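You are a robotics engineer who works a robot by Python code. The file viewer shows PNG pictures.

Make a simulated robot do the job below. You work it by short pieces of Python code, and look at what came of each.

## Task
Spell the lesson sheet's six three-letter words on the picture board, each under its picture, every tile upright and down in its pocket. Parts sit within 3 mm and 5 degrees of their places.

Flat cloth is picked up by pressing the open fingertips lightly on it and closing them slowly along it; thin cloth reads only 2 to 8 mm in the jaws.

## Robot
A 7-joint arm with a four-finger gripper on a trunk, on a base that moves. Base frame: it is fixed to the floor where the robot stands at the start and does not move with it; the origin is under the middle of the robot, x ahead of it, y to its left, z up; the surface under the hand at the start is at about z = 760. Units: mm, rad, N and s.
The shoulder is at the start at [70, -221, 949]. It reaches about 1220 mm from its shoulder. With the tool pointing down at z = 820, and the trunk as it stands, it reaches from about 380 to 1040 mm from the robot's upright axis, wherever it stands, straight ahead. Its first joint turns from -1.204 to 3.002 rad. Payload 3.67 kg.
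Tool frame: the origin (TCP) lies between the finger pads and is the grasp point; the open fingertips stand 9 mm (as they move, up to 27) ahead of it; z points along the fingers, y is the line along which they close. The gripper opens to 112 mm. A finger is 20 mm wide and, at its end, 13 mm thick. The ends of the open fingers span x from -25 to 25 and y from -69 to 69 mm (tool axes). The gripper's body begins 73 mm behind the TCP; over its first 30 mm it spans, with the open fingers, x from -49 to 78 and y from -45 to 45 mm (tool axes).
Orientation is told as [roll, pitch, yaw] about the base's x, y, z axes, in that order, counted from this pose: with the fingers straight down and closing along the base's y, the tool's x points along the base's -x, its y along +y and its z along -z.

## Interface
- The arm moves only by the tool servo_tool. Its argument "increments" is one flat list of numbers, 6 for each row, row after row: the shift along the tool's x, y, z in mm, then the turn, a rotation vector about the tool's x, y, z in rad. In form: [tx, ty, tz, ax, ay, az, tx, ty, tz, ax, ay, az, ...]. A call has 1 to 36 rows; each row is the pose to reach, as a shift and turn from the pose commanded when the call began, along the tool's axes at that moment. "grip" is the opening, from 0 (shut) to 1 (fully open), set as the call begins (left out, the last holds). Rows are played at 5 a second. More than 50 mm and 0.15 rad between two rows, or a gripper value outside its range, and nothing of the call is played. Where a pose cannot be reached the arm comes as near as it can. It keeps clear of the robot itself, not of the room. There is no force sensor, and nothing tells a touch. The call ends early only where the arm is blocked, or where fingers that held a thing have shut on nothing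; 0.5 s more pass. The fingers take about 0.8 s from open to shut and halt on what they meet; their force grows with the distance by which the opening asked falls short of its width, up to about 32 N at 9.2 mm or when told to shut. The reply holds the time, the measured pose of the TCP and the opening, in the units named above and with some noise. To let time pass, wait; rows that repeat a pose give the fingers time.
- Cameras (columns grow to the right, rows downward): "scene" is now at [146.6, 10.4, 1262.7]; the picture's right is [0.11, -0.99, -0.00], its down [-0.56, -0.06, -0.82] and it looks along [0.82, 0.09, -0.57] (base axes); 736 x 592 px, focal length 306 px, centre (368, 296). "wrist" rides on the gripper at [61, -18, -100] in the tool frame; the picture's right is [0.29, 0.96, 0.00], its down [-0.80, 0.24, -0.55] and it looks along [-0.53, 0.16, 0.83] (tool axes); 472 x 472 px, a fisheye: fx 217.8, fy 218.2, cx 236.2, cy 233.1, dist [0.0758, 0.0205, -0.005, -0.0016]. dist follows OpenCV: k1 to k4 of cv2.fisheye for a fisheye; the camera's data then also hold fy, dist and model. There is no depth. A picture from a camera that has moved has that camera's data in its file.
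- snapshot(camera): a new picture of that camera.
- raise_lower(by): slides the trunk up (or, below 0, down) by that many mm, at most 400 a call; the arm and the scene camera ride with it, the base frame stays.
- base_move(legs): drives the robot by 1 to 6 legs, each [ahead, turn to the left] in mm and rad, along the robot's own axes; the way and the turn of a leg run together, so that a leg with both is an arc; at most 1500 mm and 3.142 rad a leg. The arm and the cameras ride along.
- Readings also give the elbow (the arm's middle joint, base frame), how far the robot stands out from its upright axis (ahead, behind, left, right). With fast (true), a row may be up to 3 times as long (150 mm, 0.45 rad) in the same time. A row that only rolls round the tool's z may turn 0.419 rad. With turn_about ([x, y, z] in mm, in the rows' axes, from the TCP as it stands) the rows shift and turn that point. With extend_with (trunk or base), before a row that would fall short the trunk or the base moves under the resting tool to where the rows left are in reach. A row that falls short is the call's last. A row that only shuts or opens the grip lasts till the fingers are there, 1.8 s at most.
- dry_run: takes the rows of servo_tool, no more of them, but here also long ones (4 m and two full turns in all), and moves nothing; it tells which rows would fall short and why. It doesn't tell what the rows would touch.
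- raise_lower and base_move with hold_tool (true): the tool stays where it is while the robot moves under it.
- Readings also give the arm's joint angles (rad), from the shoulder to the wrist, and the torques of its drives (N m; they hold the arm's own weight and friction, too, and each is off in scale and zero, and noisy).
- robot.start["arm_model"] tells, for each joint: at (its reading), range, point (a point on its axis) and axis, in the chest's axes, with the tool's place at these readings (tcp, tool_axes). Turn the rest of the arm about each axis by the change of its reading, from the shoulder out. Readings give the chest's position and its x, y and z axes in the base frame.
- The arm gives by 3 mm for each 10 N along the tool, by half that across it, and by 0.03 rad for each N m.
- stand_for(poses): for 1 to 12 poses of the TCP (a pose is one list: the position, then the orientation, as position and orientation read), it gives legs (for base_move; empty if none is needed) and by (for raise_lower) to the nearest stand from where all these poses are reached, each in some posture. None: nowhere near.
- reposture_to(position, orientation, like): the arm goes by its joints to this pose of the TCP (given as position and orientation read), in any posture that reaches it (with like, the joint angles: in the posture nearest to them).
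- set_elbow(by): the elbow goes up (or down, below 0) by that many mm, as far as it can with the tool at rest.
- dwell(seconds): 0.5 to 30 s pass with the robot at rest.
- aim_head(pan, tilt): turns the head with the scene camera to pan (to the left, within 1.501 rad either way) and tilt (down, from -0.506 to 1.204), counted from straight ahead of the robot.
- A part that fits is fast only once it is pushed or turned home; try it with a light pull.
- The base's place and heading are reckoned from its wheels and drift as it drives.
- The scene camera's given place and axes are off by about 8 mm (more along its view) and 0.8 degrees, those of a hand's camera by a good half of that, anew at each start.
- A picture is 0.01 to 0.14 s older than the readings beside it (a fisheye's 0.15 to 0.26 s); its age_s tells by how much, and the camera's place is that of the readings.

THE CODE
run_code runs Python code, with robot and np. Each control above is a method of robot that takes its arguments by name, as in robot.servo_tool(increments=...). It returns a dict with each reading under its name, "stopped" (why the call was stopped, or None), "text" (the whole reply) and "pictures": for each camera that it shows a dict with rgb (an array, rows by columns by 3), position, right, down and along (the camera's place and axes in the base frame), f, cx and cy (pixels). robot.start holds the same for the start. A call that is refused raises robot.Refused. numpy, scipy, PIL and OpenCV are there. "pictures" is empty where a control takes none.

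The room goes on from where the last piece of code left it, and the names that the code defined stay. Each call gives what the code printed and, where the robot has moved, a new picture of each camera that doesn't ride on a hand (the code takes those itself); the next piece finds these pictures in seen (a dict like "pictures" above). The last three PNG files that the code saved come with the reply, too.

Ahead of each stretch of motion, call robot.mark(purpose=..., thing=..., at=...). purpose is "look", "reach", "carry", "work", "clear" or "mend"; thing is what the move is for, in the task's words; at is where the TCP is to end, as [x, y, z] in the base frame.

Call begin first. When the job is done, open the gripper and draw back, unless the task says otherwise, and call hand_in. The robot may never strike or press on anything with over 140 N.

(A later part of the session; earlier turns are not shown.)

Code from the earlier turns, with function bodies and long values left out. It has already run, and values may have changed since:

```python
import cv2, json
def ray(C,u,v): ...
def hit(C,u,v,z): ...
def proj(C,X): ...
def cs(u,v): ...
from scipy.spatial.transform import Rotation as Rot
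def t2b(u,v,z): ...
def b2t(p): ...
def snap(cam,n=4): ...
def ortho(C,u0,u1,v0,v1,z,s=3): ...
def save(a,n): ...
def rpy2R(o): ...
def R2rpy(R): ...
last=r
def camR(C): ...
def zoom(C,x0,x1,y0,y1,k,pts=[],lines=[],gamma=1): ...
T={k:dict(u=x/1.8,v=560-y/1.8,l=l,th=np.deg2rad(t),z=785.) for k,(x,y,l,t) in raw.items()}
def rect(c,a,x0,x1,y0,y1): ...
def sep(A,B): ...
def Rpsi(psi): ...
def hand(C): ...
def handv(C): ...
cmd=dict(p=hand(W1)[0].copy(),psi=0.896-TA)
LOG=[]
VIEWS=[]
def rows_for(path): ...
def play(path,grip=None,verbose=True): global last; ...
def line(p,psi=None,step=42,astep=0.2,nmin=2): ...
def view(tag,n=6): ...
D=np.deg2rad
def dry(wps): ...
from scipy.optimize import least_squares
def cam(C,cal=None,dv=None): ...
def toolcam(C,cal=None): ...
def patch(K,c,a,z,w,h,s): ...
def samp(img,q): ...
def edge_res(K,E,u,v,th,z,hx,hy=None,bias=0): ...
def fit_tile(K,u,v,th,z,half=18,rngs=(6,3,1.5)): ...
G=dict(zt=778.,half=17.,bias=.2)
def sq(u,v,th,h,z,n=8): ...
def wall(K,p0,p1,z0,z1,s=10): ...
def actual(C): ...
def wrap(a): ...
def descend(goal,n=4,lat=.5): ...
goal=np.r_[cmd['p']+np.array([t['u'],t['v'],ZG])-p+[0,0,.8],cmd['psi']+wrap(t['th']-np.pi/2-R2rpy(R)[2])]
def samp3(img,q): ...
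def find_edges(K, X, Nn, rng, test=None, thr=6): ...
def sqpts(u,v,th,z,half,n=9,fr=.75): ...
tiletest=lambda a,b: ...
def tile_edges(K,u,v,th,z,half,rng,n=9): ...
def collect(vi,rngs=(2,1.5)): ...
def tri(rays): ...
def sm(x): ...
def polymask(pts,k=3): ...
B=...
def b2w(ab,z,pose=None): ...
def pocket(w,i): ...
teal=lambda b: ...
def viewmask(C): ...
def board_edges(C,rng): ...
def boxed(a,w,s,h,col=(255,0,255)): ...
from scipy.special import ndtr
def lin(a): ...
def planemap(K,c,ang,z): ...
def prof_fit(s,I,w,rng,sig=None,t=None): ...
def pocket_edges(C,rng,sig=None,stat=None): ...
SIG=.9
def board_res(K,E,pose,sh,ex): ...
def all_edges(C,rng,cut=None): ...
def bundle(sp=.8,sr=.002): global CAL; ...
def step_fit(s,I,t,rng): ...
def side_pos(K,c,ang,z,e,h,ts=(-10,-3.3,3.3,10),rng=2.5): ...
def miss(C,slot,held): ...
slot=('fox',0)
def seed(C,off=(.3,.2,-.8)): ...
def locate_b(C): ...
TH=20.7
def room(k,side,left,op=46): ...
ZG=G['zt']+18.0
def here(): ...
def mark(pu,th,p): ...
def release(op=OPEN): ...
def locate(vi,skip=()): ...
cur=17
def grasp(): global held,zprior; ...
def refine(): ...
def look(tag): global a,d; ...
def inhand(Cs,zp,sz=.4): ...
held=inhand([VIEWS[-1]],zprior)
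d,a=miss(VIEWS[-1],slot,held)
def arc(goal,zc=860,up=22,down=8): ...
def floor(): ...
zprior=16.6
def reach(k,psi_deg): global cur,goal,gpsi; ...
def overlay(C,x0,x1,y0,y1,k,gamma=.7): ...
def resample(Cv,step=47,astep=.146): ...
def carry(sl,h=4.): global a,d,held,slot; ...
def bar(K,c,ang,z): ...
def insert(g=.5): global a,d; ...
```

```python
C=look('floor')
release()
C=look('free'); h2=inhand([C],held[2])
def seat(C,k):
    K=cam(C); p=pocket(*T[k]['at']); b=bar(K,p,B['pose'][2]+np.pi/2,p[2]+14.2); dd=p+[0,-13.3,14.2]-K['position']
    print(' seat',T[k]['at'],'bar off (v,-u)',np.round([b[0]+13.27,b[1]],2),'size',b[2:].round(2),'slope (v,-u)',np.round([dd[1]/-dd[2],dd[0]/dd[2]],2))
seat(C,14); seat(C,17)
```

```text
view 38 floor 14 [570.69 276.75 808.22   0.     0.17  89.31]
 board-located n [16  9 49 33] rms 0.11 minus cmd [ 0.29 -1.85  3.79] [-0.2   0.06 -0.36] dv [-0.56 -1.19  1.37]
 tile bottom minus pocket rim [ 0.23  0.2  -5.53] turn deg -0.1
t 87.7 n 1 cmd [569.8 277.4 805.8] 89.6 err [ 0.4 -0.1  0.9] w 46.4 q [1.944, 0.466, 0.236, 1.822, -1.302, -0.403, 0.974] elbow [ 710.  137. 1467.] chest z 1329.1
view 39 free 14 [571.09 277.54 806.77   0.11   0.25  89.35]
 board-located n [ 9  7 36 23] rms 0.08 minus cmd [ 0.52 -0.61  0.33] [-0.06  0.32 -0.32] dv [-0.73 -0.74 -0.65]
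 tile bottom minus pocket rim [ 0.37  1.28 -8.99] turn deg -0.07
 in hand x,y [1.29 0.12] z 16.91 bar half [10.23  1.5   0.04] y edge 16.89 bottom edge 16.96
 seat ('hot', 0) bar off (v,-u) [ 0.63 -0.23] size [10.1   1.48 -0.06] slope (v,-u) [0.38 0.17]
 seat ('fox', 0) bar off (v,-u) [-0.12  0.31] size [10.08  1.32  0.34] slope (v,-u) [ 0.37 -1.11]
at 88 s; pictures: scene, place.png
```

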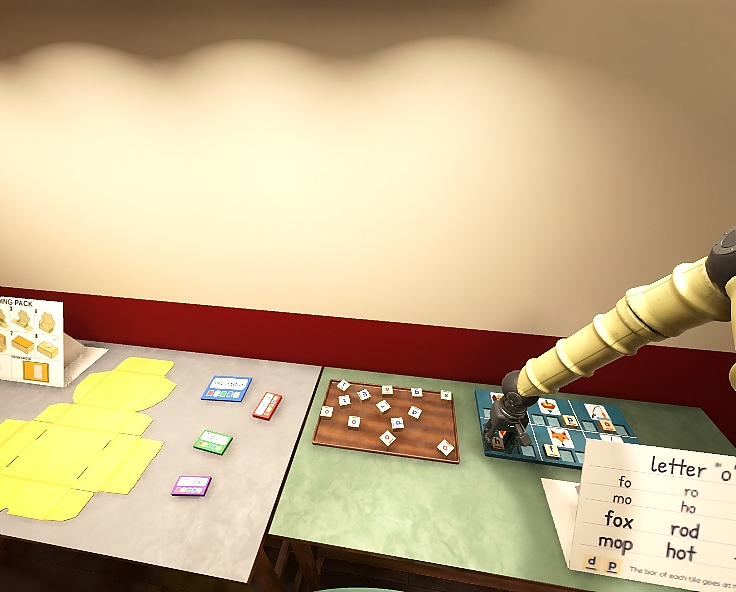

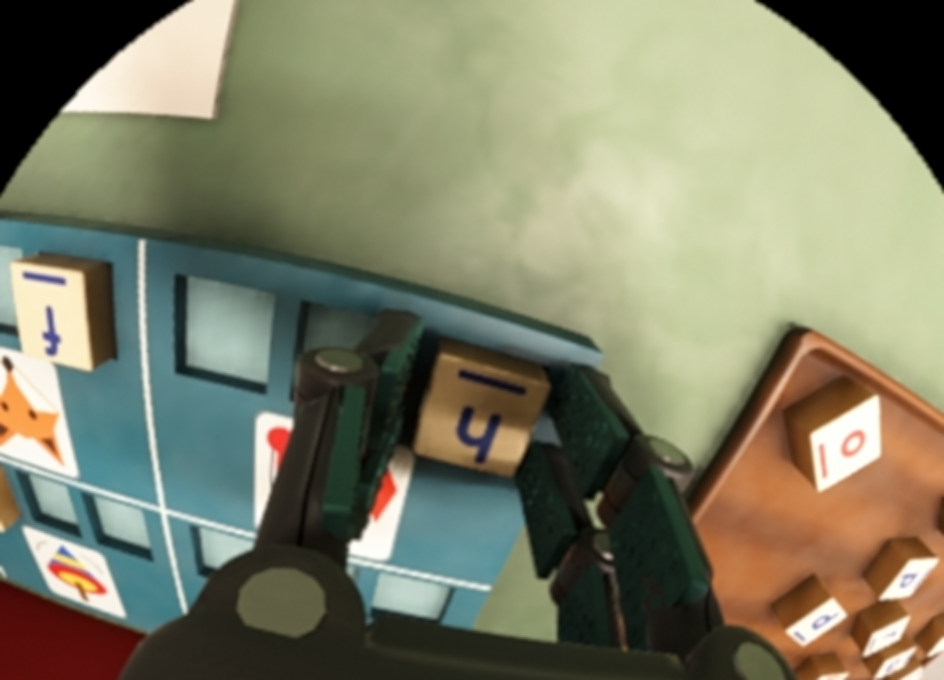

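```python
def gripc(k,shift): t=T[k]; return np.array([t['u']+shift*np.sin(t['th']),t['v']-shift*np.cos(t['th'])])
def room(k,side,left,op=46,shift=0):
    t=T[k];a=t['th']+(np.pi/2 if side else 0);c=gripc(k,shift)
    F=[rect(c,a,17,op/2+13,-25,25),rect(c,a,-op/2-13,-17,-25,25)]
    return sorted((round(float(min(sep(f,rect((T[j]['u'],T[j]['v']),T[j]['th'],-17,17,-17,17)) for f in F)),1),j) for j in left if j!=k)[:2]
plan=[(16,51,('mop',1),-4),(12,12,('dog',0),0),(18,140,('fox',1),4),(8,158,('rod',2),4),(5,176,('fox',2),4),(7,130,('rod',0),-4),(3,7,('top',1),-4),(2,126,('mop',0),-4),(11,181,('hot',1),4),(10,3,('dog',1),4),(4,187,('dog',2),4),(1,150,('top',0),-4),(6,200,('hot',2),4)]
left=[p[0] for p in plan]
for k,ps,sl,sh in plan: print(k,sl,room(k,k==12,left,46,sh),room(k,k==12,left,46,-sh)); left.remove(k)
_vm=viewmask
def viewmask(C):
    m=_vm(C)
    if 'hand' in C['state'].values():
        q=proj(toolcam(C),np.vstack([sq(held[0],0,0,19,held[2]+dz) for dz in(0,20)])); cv2.fillConvexPoly(m,cv2.convexHull(np.round(q).astype(np.int32)),1)
    return m
def reach(k,psi_deg,shift=0):
    global cur,gpsi,goal,xexp
    cur=k; t=T[k]; gpsi=t['th']+np.round((D(psi_deg)-t['th'])/(np.pi/2))*np.pi/2; F0=np.array([.7,-.2,.8])
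    tc=np.array([t['u'],t['v'],ZG]); tgt=np.r_[gripc(k,shift),ZG]; xexp=(Rpsi(gpsi).T@(tc-tgt))[0]
    mark('reach','tile '+t['l'],tgt)
    play(arc(np.r_[tgt-F0+[0,0,18],gpsi+D(.15)],zc=872,up=20,down=16))
    C=view('over %d'%k); p,R=locate(len(VIEWS)-1); K=cam(C)
    b=bar(K,tc,t['th'],G['zt']+1); off=np.array([b[0]+13.27,b[1]]); print(' bar seen minus map',off.round(2),b[2:].round(2))
    tgt=tgt+Rot.from_euler('z',t['th']).apply(np.r_[off,0])
    goal=np.r_[tgt-.4*F0-.6*(p-cmd['p']),cmd['psi']+.5*D(b[4])]
    save(np.hstack([zoom(C,60,420,30,330,2),patch(K,tc,t['th']-np.pi/2,G['zt'],30,30,10)]),'pick.png')
    assert np.abs(off).max()<1.8 and abs(b[2]-10.15)<.7,'tile not as mapped'
def inhand(Cs,zp,sz=None):
    C=Cs[-1]; Kt=toolcam(C); t=T[cur]; rel=np.round((t['th']-gpsi)/(np.pi/2))*np.pi/2; ang=np.pi-rel
    e=np.array([np.cos(ang),np.sin(ang)]); n=np.array([-e[1],e[0]]); g=Kt['rgb'][...,1]; best=None
    for x in xexp+np.arange(-4,4.1,.25):
        P_=lambda al,ts: samp(g,proj(Kt,np.array([np.r_[np.array([x,0])+e*al+n*t_,zp-1] for t_ in ts]))).mean()
        ts=np.linspace(-9.5,9.5,20); sc=P_(-13.27,ts)-.4*P_(-15.6,ts)-.4*P_(-10.9,ts)-.2*P_(-13.27,[-11.5,11.5])
        if best is None or sc<best[0]: best=(sc,x)
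    x=best[1]; b=bar(Kt,(x,0),ang,zp-1)
    if sz!=2.: zp=zp+np.clip(.4*117*(10.14/b[2]-1),-1,1); b=bar(Kt,(x,0),ang,zp-1)
    c=np.array([x,0])+e*(b[0]+13.27)+n*b[1]
    ye=np.nanmedian(side_pos(Kt,(c[0],0),0,zp,1,16.46,rng=1.5)); bo=np.nanmedian(side_pos(Kt,(c[0],0),0,zp+20,0,16.9,rng=1.5))
    print(' in hand x,y',c.round(2),'z',round(zp,2),'bar',b[2:].round(2),'y edge',round(ye,2),'bottom edge',round(bo,2))
    assert abs(b[2]-10.15)<.6 and abs(c[1])<1,'bar not as expected'
    return np.array([c[0],.5*c[1]-.07,zp,0])
reach(16,51,-4); grasp()
```

```text
16 ('mop', 1) [(13.1, 12), (39.7, 7)] [(6.9, 12), (38.2, 7)]
12 ('dog', 0) [(12.0, 7), (12.5, 8)] [(12.0, 7), (12.5, 8)]
18 ('fox', 1) [(84.1, 8), (120.0, 5)] [(92.1, 8), (124.7, 5)]
8 ('rod', 2) [(15.1, 4), (44.6, 7)] [(17.8, 4), (52.6, 7)]
5 ('fox', 2) [(47.5, 4), (144.9, 7)] [(55.5, 4), (152.9, 7)]
7 ('rod', 0) [(8.7, 3), (31.4, 2)] [(2.0, 3), (23.4, 2)]
3 ('top', 1) [(27.0, 2), (61.0, 4)] [(35.0, 2), (53.0, 4)]
2 ('mop', 0) [(9.9, 6), (21.6, 1)] [(9.9, 6), (28.9, 1)]
11 ('hot', 1) [(21.5, 6), (44.5, 10)] [(24.2, 6), (52.5, 10)]
10 ('dog', 1) [(13.1, 6), (51.1, 1)] [(5.4, 6), (47.0, 1)]
4 ('dog', 2) [(191.9, 6), (196.6, 1)] [(199.9, 6), (204.6, 1)]
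1 ('top', 0) [(5.6, 6)] [(-0.6, 6)]
6 ('hot', 2) [] []
t 90.8 n 13 cmd [252.9 247.  819. ] 51.3 err [-0.8 -1.8  0.9] w 46.4 q [1.96, -0.133, 0.342, 1.796, -1.0, -0.316, 1.943] elbow [ 406.  165. 1494.] chest z 1329.2
view 40 over 16 [252.47 246.81 819.13  -0.09   0.13  51.15]
 tray-located [1, 11, 12, 18] rms 0.21 [252.72 246.87 818.87] minus cmd [-0.16 -0.11 -0.11] [-0.13 -0.04 -0.4 ]
 bar seen minus map [ 0.47 -0.05] [10.23  1.51  0.14]
t 91.7 n 3 cmd [253.1 247.3 801.5] 51.4 err [ 1.7 -2.7 -0.3] w 46.4 q [1.932, -0.147, 0.321, 1.777, -1.0, -0.297, 1.944] elbow [ 398.  169. 1476.] chest z 1329.2
t 92.6 n 1 cmd [253.1 247.3 801.5] 51.4 err [-0.3 -1.1  1.1] w 33.8 q [1.932, -0.147, 0.323, 1.777, -0.998, -0.298, 1.943] elbow [ 399.  170. 1477.] chest z 1329.2
view 41 grip 16 [253.3  245.88 801.95  -0.15   0.19  51.11]
 tray-located [1, 11, 12] rms 0.2 [253.36 246.97 800.73] minus cmd [ 0.3  -0.29 -0.79] [-0.07  0.06 -0.38]
 in hand x,y [-4.28  0.09] z 17.95 bar [ 9.91  1.44 -0.49] y edge 16.37 bottom edge 16.4
at 93 s; pictures: scene, pick.png
```

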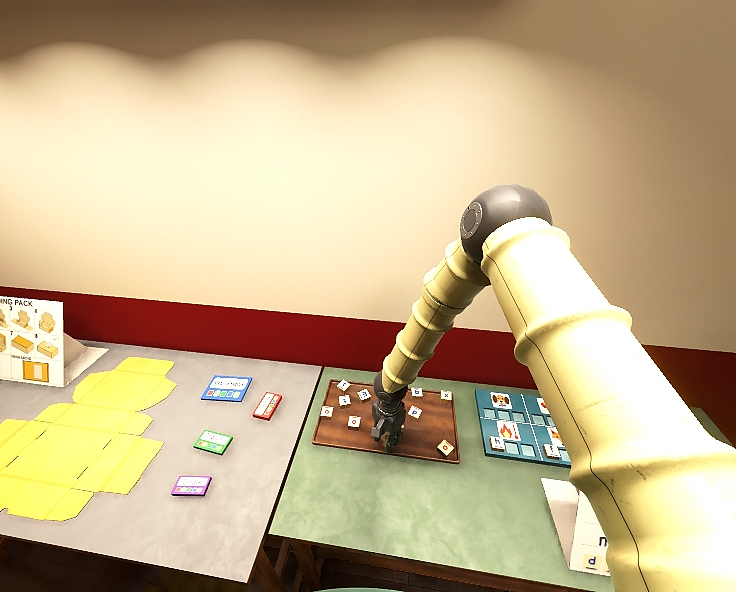

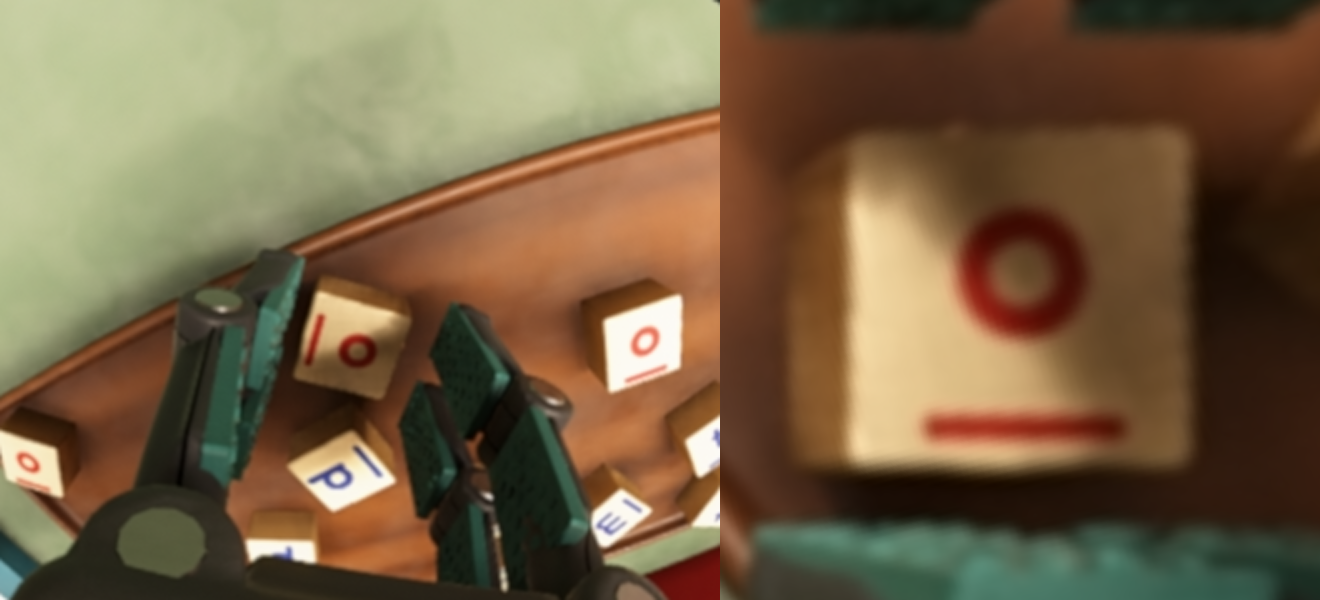

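```python
def insert(g=.6):
    global d,a
    tq=last['joint torques'][0]
    if np.abs(d[:2]).max()>1.6:
        play([np.r_[cmd['p']-d*[.55,.85,1]+[0,0,min(d[2],1.8)],cmd['psi']-.5*a]]); look('near'); g=.8; tq=last['joint torques'][0]
    p0=cmd['p']-d*[g,.85,0]; h=d[2]; ps=cmd['psi']-.5*a
    play([np.r_[p0+[0,0,dz],ps] for dz in(-.4*h,-h,-h-3.)]); print(' torque',tq,last['joint torques'][:4]); look('mouth')
    if d[2]>-1.8 and not(np.abs(d[:2]).max()<.6 and tq-last['joint torques'][0]<2.5): print('NOT IN'); return False
    return floor()
carry(('mop',1)); print(insert())
```

```text
t 97.4 n 21 cmd [906.4 271.4 819.1] -0.5 err [-0.1 -1.9  1.8] w 33.8 q [2.042, 0.859, 0.023, 1.541, -0.848, -0.508, 1.6] elbow [ 884.   14. 1452.] chest z 1328.0
view 42 rim 16 [906.59 269.42 819.64  -0.17  -0.08  -0.48]
 board-located n [17  9 50 48] rms 0.12 minus cmd [-0.53 -1.48  0.5 ] [-0.13 -0.17  0.03] dv [-0.72  0.51 -0.08]
 in hand x,y [-3.82 -0.04] z 16.33 bar [10.22  1.5  -0.21] y edge 16.02 bottom edge 16.62
 tile bottom minus pocket rim [ 0.02 -0.76  5.02] turn deg 0.13
 chest [ 284.4 -395.6 1328. ]
t 98.5 n 3 cmd [906.4 272.1 811. ] -0.6 err [ 0.7 -1.  -0.4] w 33.8 q [2.014, 0.867, 0.049, 1.527, -0.862, -0.511, 1.607] elbow [ 890.   13. 1437.] chest z 1329.1
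 torque 35.31 [34.95, -14.69, 6.04, -11.93]
view 43 mouth 16 [905.84 271.03 811.07  -0.19   0.16  -0.62]
 board-located n [16  8 46 48] rms 0.11 minus cmd [-0.45 -1.81  2.14] [-0.16 -0.11  0.09] dv [ 0.11 -0.79  2.11]
 tile bottom minus pocket rim [ 0.05 -0.46 -1.36] turn deg 0.12
t 99.0 n 2 cmd [906.4 272.3 804.8] -0.6 err [ 0.4 -1.9  3.2] w 33.8 q [2.004, 0.867, 0.054, 1.52, -0.86, -0.508, 1.602] elbow [ 885.   18. 1440.] chest z 1329.6
 torque [31.33, -13.75, 6.75, -9.66]
view 44 floor 16 [906.42 270.4  808.15  -0.06   0.22  -0.52]
 board-located n [15  9 44 49] rms 0.11 minus cmd [-0.37 -2.23  3.29] [-0.12 -0.02  0.05] dv [-0.42 -0.29 -0.06]
 tile bottom minus pocket rim [ 0.04 -0.58 -6.45] turn deg 0.08
 in hand x,y [-3.83 -0.04] z 16.33 bar [10.25  1.49 -0.18] y edge 16.02 bottom edge 16.06
True
at 99 s; pictures: scene, place.png
```

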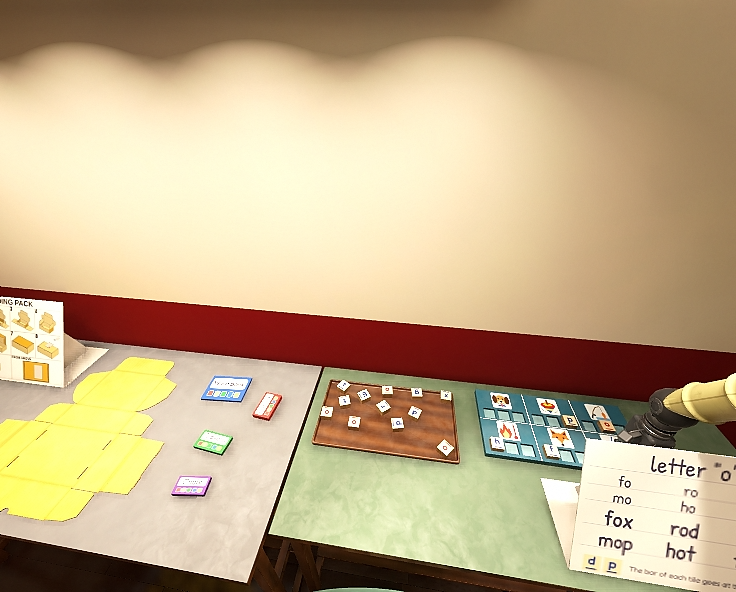

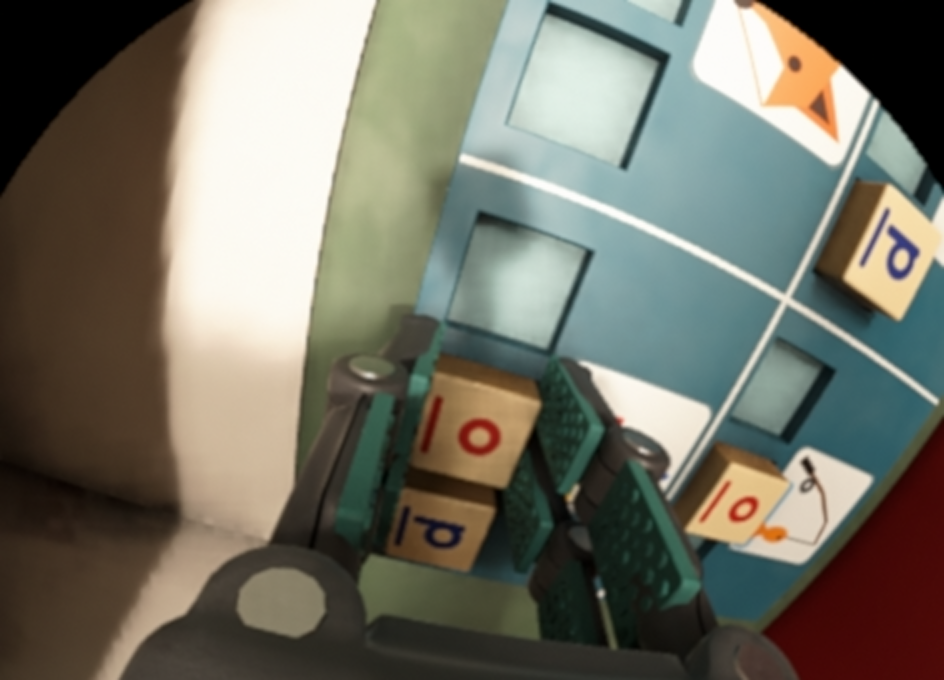

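```python
_ih=inhand
def inhand(Cs,zp,sz=None):
    if sz!=2.:
        ye=np.nanmedian(np.concatenate([side_pos(toolcam(C),(xexp,0),0,zp,1,16.46,rng=1.5) for C in Cs]))
        if np.isfinite(ye): zp=zp+np.clip(.6*(16.47-ye)/.315,-1,1)
    return _ih(Cs,zp,2.)
def carry(sl,h=4.):
    global slot,d,a,held
    slot=sl; t=T[cur]; assert sl[0][sl[1]]==t['l'] and all(x.get('at')!=sl for x in T.values())
    q=np.round((gpsi-t['th'])/(np.pi/2)+1)%4; psi=q*np.pi/2+B['pose'][2]+D(.1)
    p=pocket(*sl)+[0,0,h]-Rpsi(psi)@[held[0],held[1],held[2]+TH]
    for x in T.values():
        if isinstance(x.get('at'),tuple):
            o=pocket(*x['at'])-p; assert abs(o[1])>60 or abs(o[0])>(45 if q%2==0 else 57),('neighbour',x['at'],o)
    F=np.array([np.interp(p[0],[570,720,950],v) for v in([.1,-.5,-.8],[-1.,-.8,-1.3],[.7,.7,1.2])])
    mark('carry','tile '+t['l'],p-[0,0,h+7.5])
    play(arc(np.r_[p-F,psi],zc=875,up=24,down=20))
    C=view('rim %d'%cur); locate_b(C); held=inhand([VIEWS[-2],C],zprior); d,a=miss(C,slot,held); save(zoom(C,0,472,0,340,2),'place.png')
    assert C['q'][0]>40 and C['q'][1]<.21,'poor fit'
def do(i):
    k,ps,sl,sh=plan[i]; release(); reach(k,ps,sh); grasp(); carry(sl); print('SEATED' if insert() else 'CHECK')
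do(1)
```

```text
t 99.6 n 1 cmd [906.4 272.3 804.8] -0.6 err [ 1.8 -1.7  1.5] w 45.6 q [2.002, 0.867, 0.054, 1.52, -0.86, -0.504, 1.604] elbow [ 887.   20. 1435.] chest z 1329.4
t 104.0 n 20 cmd [280.8 302.4 819. ] 12.0 err [ 1.1 -0.2  2.3] w 46.2 q [1.946, -0.113, 0.283, 1.693, -0.73, -0.34, 2.306] elbow [ 416.  170. 1484.] chest z 1327.5
view 45 over 12 [280.86 301.05 819.86   0.16  -0.1   11.91]
 tray-located [2, 3, 7, 12] rms 0.18 [281.02 302.58 819.63] minus cmd [0.24 0.18 0.66] [ 0.04 -0.17 -0.21]
 bar seen minus map [ 0.21 -0.13] [10.12  1.42  0.41]
t 105.0 n 3 cmd [281.3 302.1 801.1] 12.2 err [1.8 1.3 0.6] w 46.2 q [1.916, -0.122, 0.269, 1.67, -0.724, -0.328, 2.3] elbow [ 412.  176. 1470.] chest z 1327.5
t 105.9 n 1 cmd [281.3 302.1 801.1] 12.2 err [ 0.9 -1.2  1.6] w 33.9 q [1.916, -0.122, 0.271, 1.672, -0.724, -0.328, 2.3] elbow [ 412.  176. 1470.] chest z 1327.5
view 46 grip 12 [282.86 302.26 801.64   0.03  -0.12  11.84]
 tray-located [2, 3, 7] rms 0.19 [282.38 303.21 801.84] minus cmd [1.09 1.13 0.78] [-0.12 -0.15 -0.35]
 in hand x,y [ 0.87 -0.25] z 18.05 bar [10.22  1.44 -0.13] y edge 16.47 bottom edge 17.05
t 110.2 n 16 cmd [571.2 384.  819.6] 89.5 err [-0.7  1.1  0.3] w 33.9 q [1.847, 0.525, 0.438, 1.559, -1.134, -0.627, 0.712] elbow [ 733.  138. 1420.] chest z 1327.7
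view 47 rim 12 [570.75 386.07 818.42  -0.     0.17  88.98]
 board-located n [24 18 59 53] rms 0.14 minus cmd [-0.17  0.84 -1.11] [-0.01  0.13 -0.4 ] dv [ 0.24 -1.24  0.03]
 in hand x,y [ 0.65 -0.02] z 17.99 bar [10.34  1.74 -2.83] y edge 16.77 bottom edge 17.31
 tile bottom minus pocket rim [-0.38  1.97  2.24] turn deg -0.3
t 110.6 n 1 cmd [571.4 382.3 819.1] 89.6 err [-0.5  0.4 -0.9] w 33.9 q [1.847, 0.527, 0.435, 1.562, -1.138, -0.623, 0.705] elbow [ 734.  138. 1421.] chest z 1327.7
view 48 near 12 [571.08 383.46 816.91  -0.03   0.17  89.48]
 board-located n [24 19 59 52] rms 0.16 minus cmd [-0.13  1.39 -0.33] [ 0.03  0.11 -0.1 ] dv [0.15 0.25 1.88]
 tile bottom minus pocket rim [-0.16  0.86  2.59] turn deg 0.15
t 111.4 n 3 cmd [571.5 381.6 813.5] 89.5 err [0.4 0.8 3.5] w 33.9 q [1.843, 0.525, 0.435, 1.562, -1.136, -0.623, 0.703] elbow [ 735.  136. 1420.] chest z 1329.0
 torque 47.29 [42.82, -3.3, 11.37, -7.6]
view 49 mouth 12 [572.37 381.5  815.83   0.05   0.27  89.54]
 board-located n [24 17 59 47] rms 0.14 minus cmd [ 0.15 -0.5   3.45] [0.   0.11 0.03] dv [-0.73 -0.42  1.16]
 tile bottom minus pocket rim [ 0.27 -1.76  0.78] turn deg 0.2
NOT IN
CHECK
at 111 s; pictures: scene, pick.png, place.png
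```

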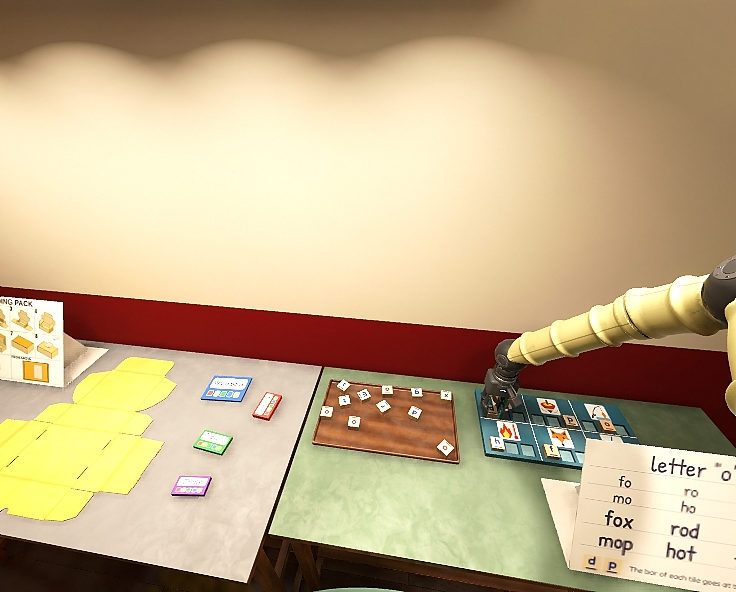

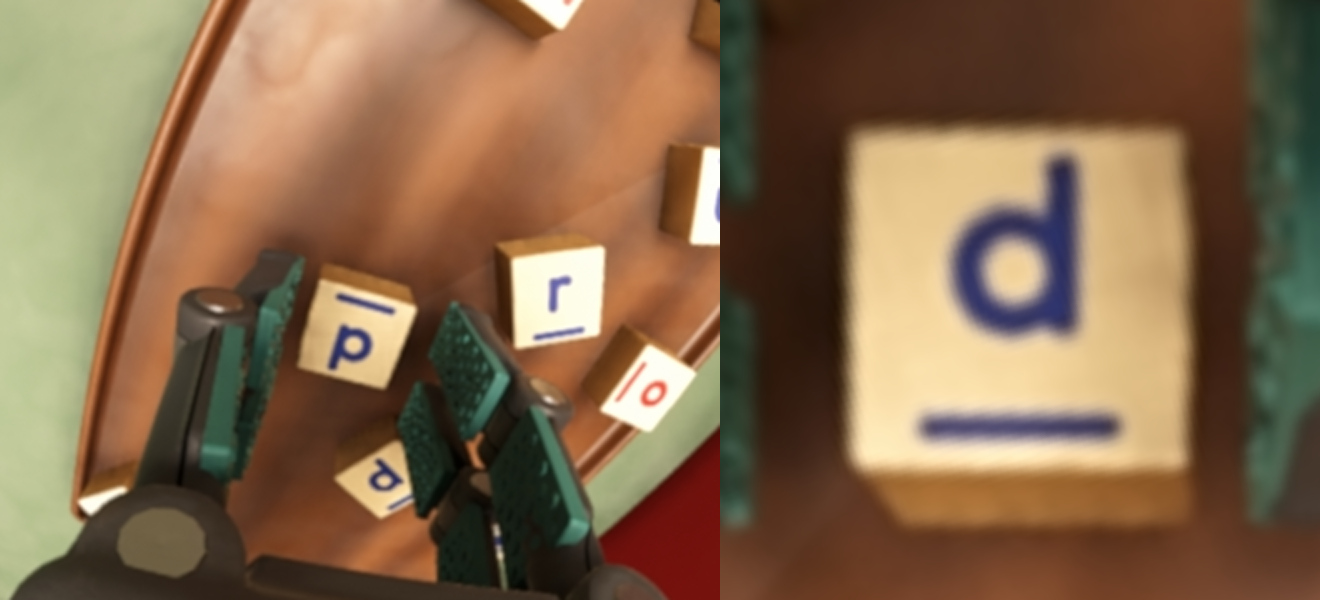

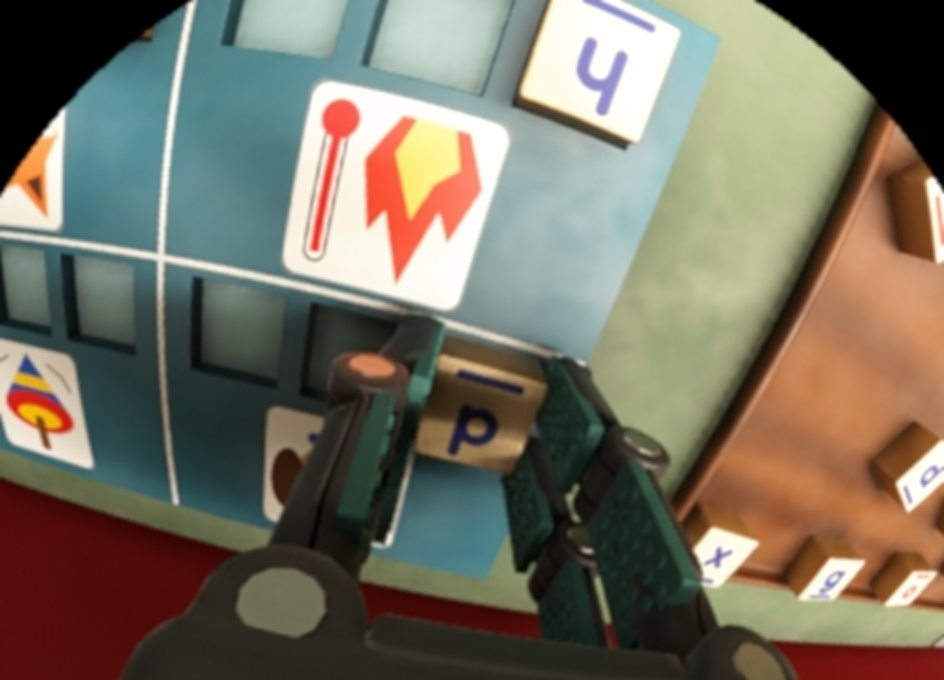

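```python
def mend():
    global held
    held=inhand([VIEWS[-1]],held[2],2.); dd,_=miss(VIEWS[-1],slot,held)
    mark('mend','tile '+T[cur]['l'],cmd['p']-dd*[1,1,0]-[0,0,5])
    p0=cmd['p'].copy(); s_=-dd*[.9,.9,0]
    play([np.r_[p0+s_*f+[0,0,dz],cmd['psi']] for f,dz in((.5,2.8),(1,2.4),(1,0))]); print(' torque',last['joint torques'][:4]); look('mouth')
    if d[2]>-.5: print('NOT IN'); return False
    return floor()
print(mend())
```

```text
in hand x,y [0.65 0.15] z 17.99 bar [10.54  1.79 -3.19] y edge 16.77 bottom edge nan
 tile bottom minus pocket rim [ 0.19 -1.76  0.78] turn deg 0.2
t 112.4 n 3 cmd [571.3 383.2 813.5] 89.5 err [-0.3  0.3  0.4] w 33.9 q [1.838, 0.529, 0.443, 1.557, -1.147, -0.627, 0.707] elbow [ 736.  140. 1415.] chest z 1328.2
 torque [47.88, -3.25, 12.04, -7.71]
view 50 mouth 12 [572.87 384.37 813.98   0.14   0.16  89.5 ]
 board-located n [21 18 57 50] rms 0.15 minus cmd [ 0.32 -0.39  1.24] [-0.03  0.13  0.01] dv [-1.23 -1.58  0.78]
 tile bottom minus pocket rim [ 0.22 -0.07 -1.44] turn deg 0.18
t 113.1 n 2 cmd [571.2 383.2 807.4] 89.5 err [-1.   0.4  2.4] w 33.9 q [1.829, 0.524, 0.442, 1.552, -1.147, -0.621, 0.71] elbow [ 733.  141. 1414.] chest z 1328.2
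 torque [46.17, -3.22, 12.74, -7.33]
view 51 floor 12 [570.28 382.14 810.45   0.14   0.19  89.58]
 board-located n [18 21 53 45] rms 0.15 minus cmd [-0.32 -0.56  2.82] [-0.03  0.05 -0.01] dv [ 0.59  0.53 -0.26]
 tile bottom minus pocket rim [-0.55 -0.14 -6.02] turn deg 0.16
 in hand x,y [ 0.64 -0.01] z 17.99 bar [10.4   1.84 -3.17] y edge 16.77 bottom edge nan
True
at 113 s; pictures: scene, place.png
```

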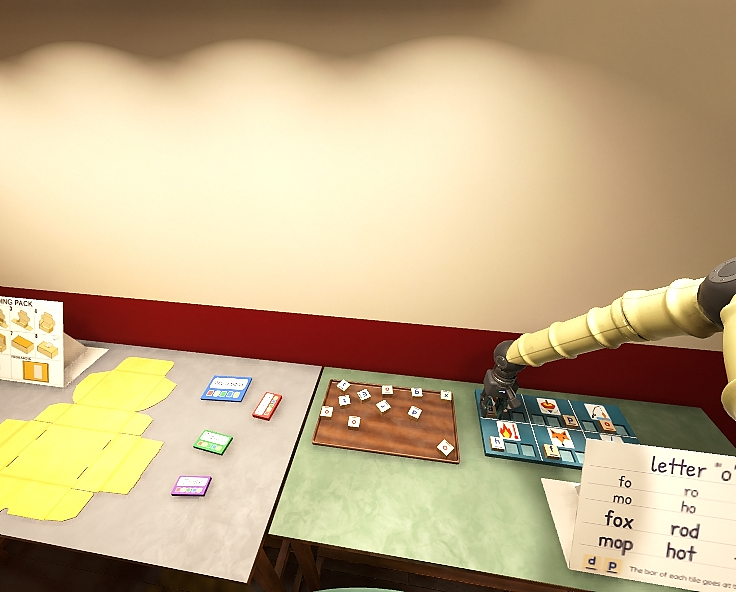

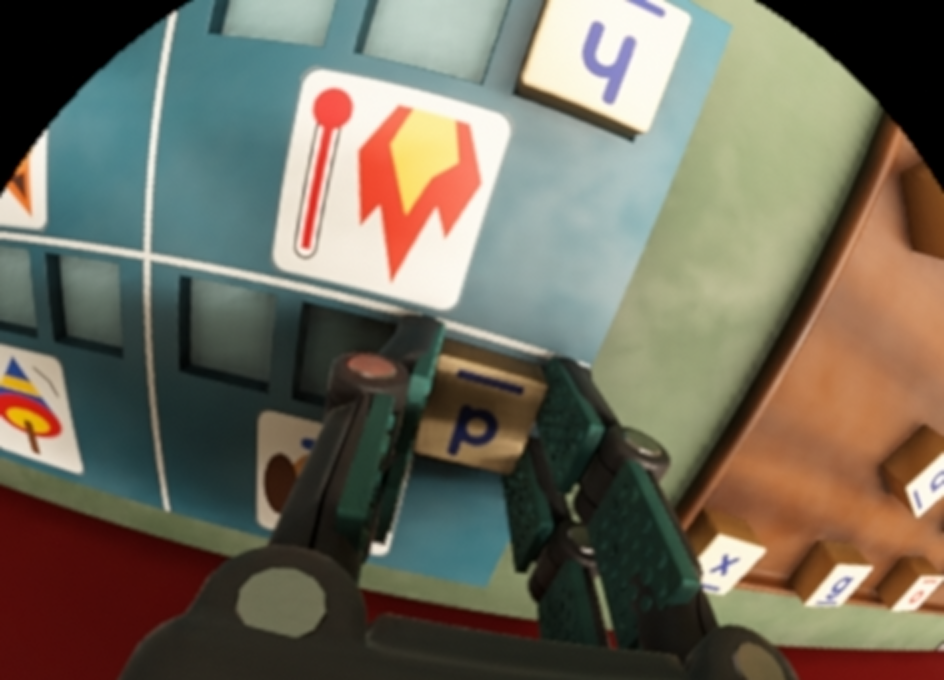

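```python
TAIL=[.12,.25,.38,.52,.66,.8,.92,1]; SLOW=[.03,.055,.09,.15,.25,.38,.52,.66,.8,.92,1]
def resample(Cv,tail=TAIL,step=47,astep=.148):
    d=np.diff(Cv,axis=0); m=np.maximum(np.linalg.norm(d[:,:3],axis=1)/step,np.abs(d[:,3])/astep); S=np.r_[0,np.cumsum(m)]
    for n in range(2,60):
        w=np.minimum(np.interp(np.arange(1,n+1),[1,2,3,4,5],[.35,.55,.72,.88,1]),np.interp(np.arange(n-1,-1,-1),np.arange(len(tail)),tail))
        if w.sum()>=S[-1]: break
    s=np.cumsum(w)/w.sum()*S[-1]
    return [np.array([np.interp(x,S,Cv[:,j]) for j in range(4)]) for x in s]
def arc(goal,zc=860,up=22,down=8,tail=TAIL):
    a=here(); g=np.array(goal,float)
    a1=a+[0,0,up,0]; g1=g+[0,0,down,0]; c1=a.copy(); c2=g.copy(); c1[2]=c2[2]=(zc-(a1[2]+g1[2])/8)/.75
    for c in(c1,c2):
        if c[0]>640 and c[1]<300: c[1]+=60   # bow away from the lesson sheet
    s=np.linspace(0,1,300)[:,None]; Bz=(1-s)**3*a1+3*s*(1-s)**2*c1+3*s*s*(1-s)*c2+s**3*g1
    return resample(np.vstack([a,Bz,g]),tail)
def carry(sl,h=4.):
    global slot,d,a,held
    slot=sl; t=T[cur]; assert sl[0][sl[1]]==t['l'] and all(x.get('at')!=sl for x in T.values())
    q=np.round((gpsi-t['th'])/(np.pi/2)+1)%4; psi=q*np.pi/2+B['pose'][2]+D(.1)
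    p=pocket(*sl)+[0,0,h]-Rpsi(psi)@[held[0],held[1],held[2]+TH]
    for x in T.values():
        if isinstance(x.get('at'),tuple):
            o=pocket(*x['at'])-p; assert abs(o[1])>60 or abs(o[0])>(45 if q%2==0 else 57),('neighbour',x['at'],o)
    F=np.array([np.interp(p[0],[570,720,950],[.1,-.6,-.8]),-1.4 if p[1]<300 else -.45,.7])
    mark('carry','tile '+t['l'],p-[0,0,h+7.5])
    play(arc(np.r_[p-F,psi],zc=875,up=24,down=20,tail=SLOW))
    C=view('rim %d'%cur); locate_b(C); h1=inhand([VIEWS[-2],C],zprior); assert abs(h1[0]-held[0])<1.2,'tile slipped'
    held=.6*h1+.4*held; d,a=miss(C,slot,held); save(zoom(C,0,472,0,340,2),'place.png')
    assert C['q'][0]>40 and C['q'][1]<.21,'poor fit'
def insert(g=.6):
    global d,a
    if np.abs(d[:2]).max()>1.8:
        play([np.r_[cmd['p']+(-d*[.6,.6,1]+[0,0,min(d[2],2.2)])*f,cmd['psi']-.5*a*f] for f in(.7,1)]); look('near')
    tq=last['joint torques'][0]; p0=cmd['p']-d*[g,g,0]; h=d[2]; ps=cmd['psi']-.5*a
    play([np.r_[p0+[0,0,dz],ps] for dz in(-.35*h,-h+.3,-h-2.4)]); print(' torque',tq,last['joint torques'][:4]); look('mouth')
    if d[2]>-1.5 and not(np.abs(d[:2]).max()<.8 and tq-last['joint torques'][0]<2.5): print('NOT IN'); return False
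    return floor()
def floor():
    p0=cmd['p']-d*[.6,.6,0]; h=d[2]+7.4; h1=inhand([VIEWS[-1]],held[2],2.)
    play([np.r_[p0+[0,0,dz],cmd['psi']] for dz in(-.7*h,-h)]); print(' torque',last['joint torques'][:4]); C=look('floor')
    h2=inhand([C],held[2],2.)
    return d[2]<-5.3 and abs(h2[0]-h1[0])<.5
do(2)
```

```text
t 113.8 n 1 cmd [571.2 383.2 807.4] 89.5 err [-1.1 -0.3  1.5] w 46.5 q [1.829, 0.524, 0.44, 1.552, -1.147, -0.618, 0.71] elbow [ 733.  142. 1415.] chest z 1328.2
t 116.6 n 12 cmd [418.7 247.  819. ] 139.9 err [-0.2 -0.3  0.2] w 46.5 q [1.897, 0.351, 0.438, 1.904, -1.531, -0.524, 0.506] elbow [ 651.  165. 1455.] chest z 1328.5
view 52 over 18 [418.57 248.54 819.1    0.13  -0.06 139.6 ]
 tray-located [] rms 0.0 [418.87 247.68 818.5 ] minus cmd [ 0.14  0.66 -0.47] [-0.02  0.05 -0.16]
 bar seen minus map [-0.4  0.4] [10.01  1.33 -0.16]
t 117.8 n 3 cmd [419.6 246.6 801.7] 139.8 err [-2.1 -1.8  1.9] w 46.5 q [1.871, 0.337, 0.428, 1.887, -1.553, -0.504, 0.529] elbow [ 645.  169. 1443.] chest z 1328.5
t 118.7 n 1 cmd [419.6 246.6 801.7] 139.8 err [-2.8  0.8  1.8] w 34.2 q [1.871, 0.337, 0.428, 1.887, -1.552, -0.504, 0.527] elbow [ 645.  169. 1443.] chest z 1328.5
view 53 grip 18 [419.26 245.84 801.82   0.08  -0.09 139.72]
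 tray-located [] rms 0.0 [419.7  246.44 801.24] minus cmd [ 0.07 -0.12 -0.49] [-0.04  0.04 -0.09]
 in hand x,y [ 4.04 -0.03] z 17.93 bar [10.08  1.33  0.46] y edge 16.25 bottom edge 16.49
t 124.2 n 26 cmd [766.6 273.6 819.4] -0.5 err [-0.4  0.5  1.9] w 34.2 q [2.033, 0.684, 0.056, 1.719, -0.998, -0.407, 1.965] elbow [ 817.   74. 1475.] chest z 1328.2
view 54 rim 18 [766.74 273.27 819.82  -0.27   0.09  -0.63]
 board-located n [30 14 69 67] rms 0.13 minus cmd [-0.77  0.65  1.4 ] [-0.25 -0.02 -0.07] dv [-0.9   0.94  1.02]
 in hand x,y [3.82 0.03] z 18.28 bar [10.29  1.51 -0.2 ] y edge 16.27 bottom edge 16.59
 tile bottom minus pocket rim [0.02 1.9  4.49] turn deg 0.03
t 124.9 n 2 cmd [766.6 272.4 817.2] -0.6 err [-0.7  1.1  2.3] w 34.2 q [2.03, 0.682, 0.054, 1.719, -0.998, -0.401, 1.967] elbow [ 816.   72. 1478.] chest z 1328.2
view 55 near 18 [767.03 272.11 818.3   -0.17   0.14  -0.59]
 board-located n [28 16 67 67] rms 0.13 minus cmd [-0.51  0.59  1.2 ] [-0.19  0.02 -0.07] dv [-0.94  0.9   0.05]
 tile bottom minus pocket rim [0.24 0.74 2.  ] turn deg 0.02
t 126.0 n 3 cmd [766.5 272.  812.8] -0.6 err [-1.   0.9  0.5] w 34.2 q [2.019, 0.681, 0.054, 1.716, -0.997, -0.394, 1.965] elbow [ 814.   74. 1474.] chest z 1328.2
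 torque 38.81 [39.27, -10.81, 7.8, -8.44]
view 56 mouth 18 [766.49 271.32 813.68  -0.18   0.06  -0.63]
 board-located n [24 16 56 68] rms 0.11 minus cmd [-1.18 -0.1   0.64] [-0.18 -0.03 -0.05] dv [-1.21  0.57 -0.29]
 tile bottom minus pocket rim [-0.55 -0.38 -2.97] turn deg 0.03
 in hand x,y [3.9  0.02] z 18.14 bar [10.27  1.51 -0.14] y edge 16.23 bottom edge 16.27
t 126.6 n 2 cmd [766.8 272.2 808.3] -0.6 err [-0.5 -0.2  1.8] w 34.2 q [2.011, 0.677, 0.056, 1.709, -0.995, -0.389, 1.965] elbow [ 810.   76. 1466.] chest z 1328.4
 torque [35.37, -11.0, 7.85, -6.68]
view 57 floor 18 [766.97 273.1  810.07  -0.13  -0.01  -0.68]
 board-located n [29 15 54 67] rms 0.14 minus cmd [-0.84  0.08  1.57] [-0.24 -0.04 -0.07] dv [-1.03 -0.81 -0.18]
 tile bottom minus pocket rim [ 0.13 -0.01 -6.47] turn deg 0.0
 in hand x,y [3.89 0.03] z 18.14 bar [10.28  1.51 -0.22] y edge 16.23 bottom edge 15.91
SEATED
at 127 s; pictures: scene, pick.png, place.png
```

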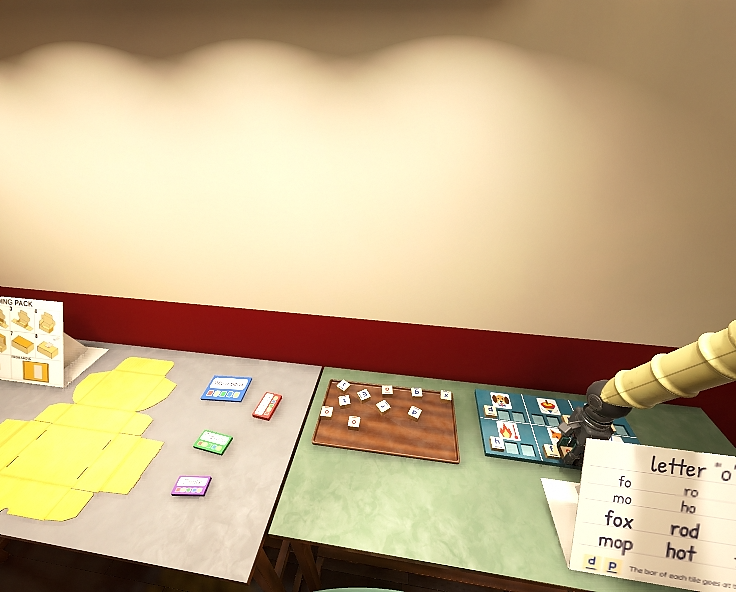

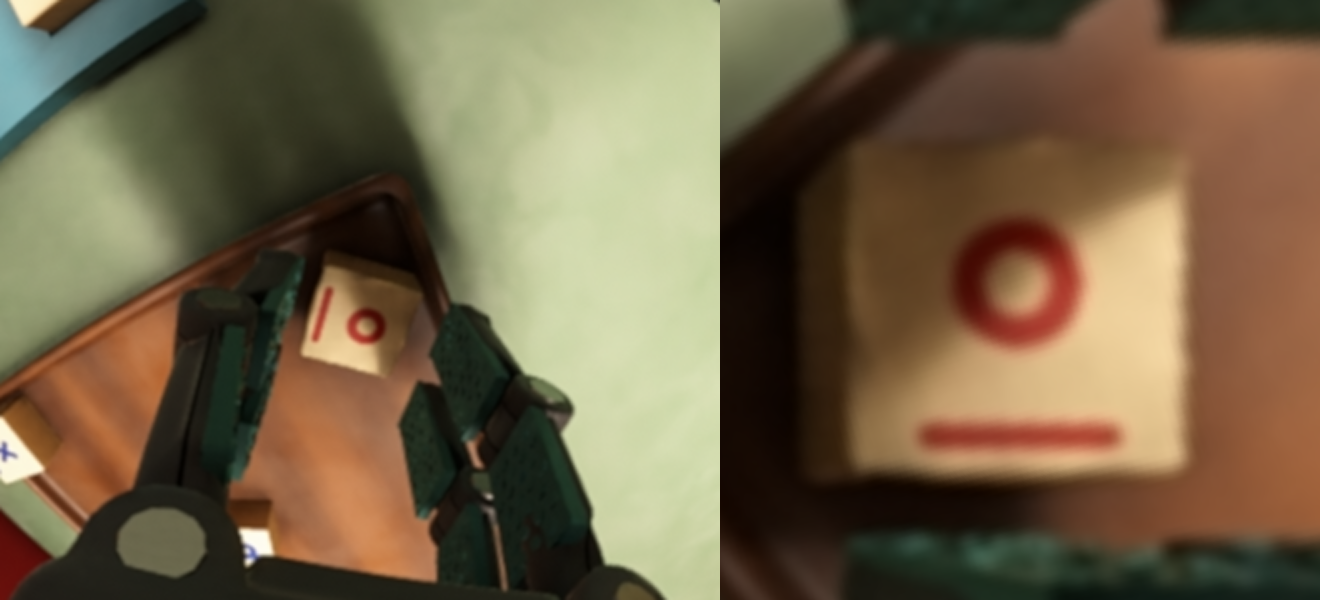

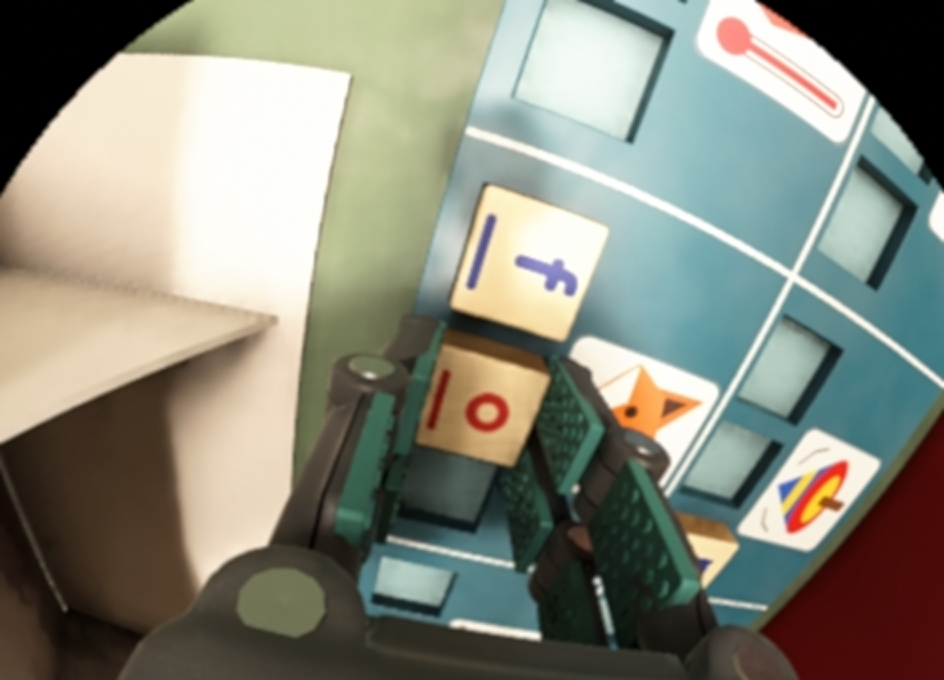

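```python
import inspect
def carry(sl,h=4.):
    global slot,d,a,held
    slot=sl; t=T[cur]; assert sl[0][sl[1]]==t['l'] and all(x.get('at')!=sl for x in T.values())
    q=np.round((gpsi-t['th'])/(np.pi/2)+1)%4; psi=q*np.pi/2+B['pose'][2]+D(.1)
    p=pocket(*sl)+[0,0,h]-Rpsi(psi)@[held[0],held[1],held[2]+TH]
    for x in T.values():
        if isinstance(x.get('at'),tuple):
            o=pocket(*x['at'])-p; assert abs(o[1])>60 or abs(o[0])>(45 if q%2==0 else 57),('neighbour',x['at'],o)
    F=np.array([np.interp(p[0],[570,720,950],[.1,-.7,-.8]),-.8 if p[1]<300 else -.4,.8])
    mark('carry','tile '+t['l'],p-[0,0,h+7.5])
    play(arc(np.r_[p-F,psi],zc=875,up=24,down=20,tail=SLOW))
    C=view('rim %d'%cur); locate_b(C); h1=inhand([VIEWS[-2],C],zprior); assert abs(h1[0]-held[0])<1.2,'tile slipped'
    held=.6*h1+.4*held; d,a=miss(C,slot,held); save(zoom(C,0,472,0,340,2),'place.png')
    assert C['q'][0]>40 and C['q'][1]<.21,'poor fit'
insert.__defaults__=(.7,)
do(3)
```

```text
t 127.3 n 1 cmd [766.8 272.2 808.3] -0.6 err [-1.4  0.   1.4] w 46.6 q [2.009, 0.674, 0.052, 1.712, -0.997, -0.382, 1.97] elbow [ 811.   78. 1468.] chest z 1328.2
t 132.7 n 25 cmd [329.8 349.9 819. ] 158.0 err [-1.9 -0.6  2.1] w 46.6 q [1.754, 0.298, 0.67, 1.607, -1.34, -0.733, -0.031] elbow [ 617.  185. 1389.] chest z 1328.7
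view 58 over 8 [329.76 349.3  819.14   0.35  -0.02 157.78]
 tray-located [4, 5, 7] rms 0.25 [330.33 348.84 819.31] minus cmd [ 0.5  -1.05  0.33] [ 0.35 -0.07 -0.18]
 bar seen minus map [0.04 0.22] [10.16  1.3  -0.17]
t 133.8 n 3 cmd [330.1 350.3 801.3] 157.9 err [-1.7  0.9  1.7] w 46.6 q [1.73, 0.286, 0.663, 1.581, -1.342, -0.717, -0.037] elbow [ 609.  186. 1381.] chest z 1328.7
t 135.6 n 1 cmd [330.1 350.3 801.3] 157.9 err [-1.9 -0.3  2.3] w 34.5 q [1.733, 0.283, 0.66, 1.581, -1.342, -0.721, -0.033] elbow [ 607.  190. 1382.] chest z 1328.4
view 59 grip 8 [329.18 352.22 803.06   0.17   0.37 157.82]
 tray-located [4] rms 0.22 [330.24 350.26 803.23] minus cmd [ 0.09 -0.03  1.98] [ 0.03  0.21 -0.11]
 in hand x,y [5.38 0.12] z 19.76 bar [10.18  1.29  0.86] y edge 16.45 bottom edge 16.82
t 142.4 n 28 cmd [961.  378.2 821.2] -0.5 err [ 1.  -0.   1.6] w 34.5 q [1.812, 0.88, 0.326, 1.15, -0.777, -0.757, 1.429] elbow [ 886.   34. 1377.] chest z 1327.3
view 60 rim 8 [962.29 376.42 821.61   0.2    0.15  -0.72]
 board-located n [ 4  9 53 26] rms 0.11 minus cmd [-0.7  -0.78  1.64] [ 0.13 -0.04 -0.3 ] dv [-1.99  1.03  1.21]
 in hand x,y [5.41 0.1 ] z 19.67 bar [10.24  1.43  0.69] y edge 16.46 bottom edge 16.84
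 tile bottom minus pocket rim [ 0.12 -0.26  4.9 ] turn deg -0.2
t 143.3 n 3 cmd [960.9 378.4 813.9] -0.4 err [0.3 0.6 3.3] w 34.5 q [1.792, 0.874, 0.335, 1.138, -0.766, -0.752, 1.421] elbow [ 877.   38. 1370.] chest z 1327.6
 torque 40.23 [35.49, -7.61, 9.57, -11.38]
view 61 mouth 8 [961.62 379.52 816.74   0.35   0.26  -0.77]
 board-located n [ 4  9 53 25] rms 0.12 minus cmd [-0.83  0.25  3.54] [ 0.18  0.06 -0.4 ] dv [-1.54 -0.85  0.68]
 tile bottom minus pocket rim [-0.16  0.99 -0.49] turn deg -0.2
NOT IN
CHECK
at 143 s; pictures: scene, pick.png, place.png
```

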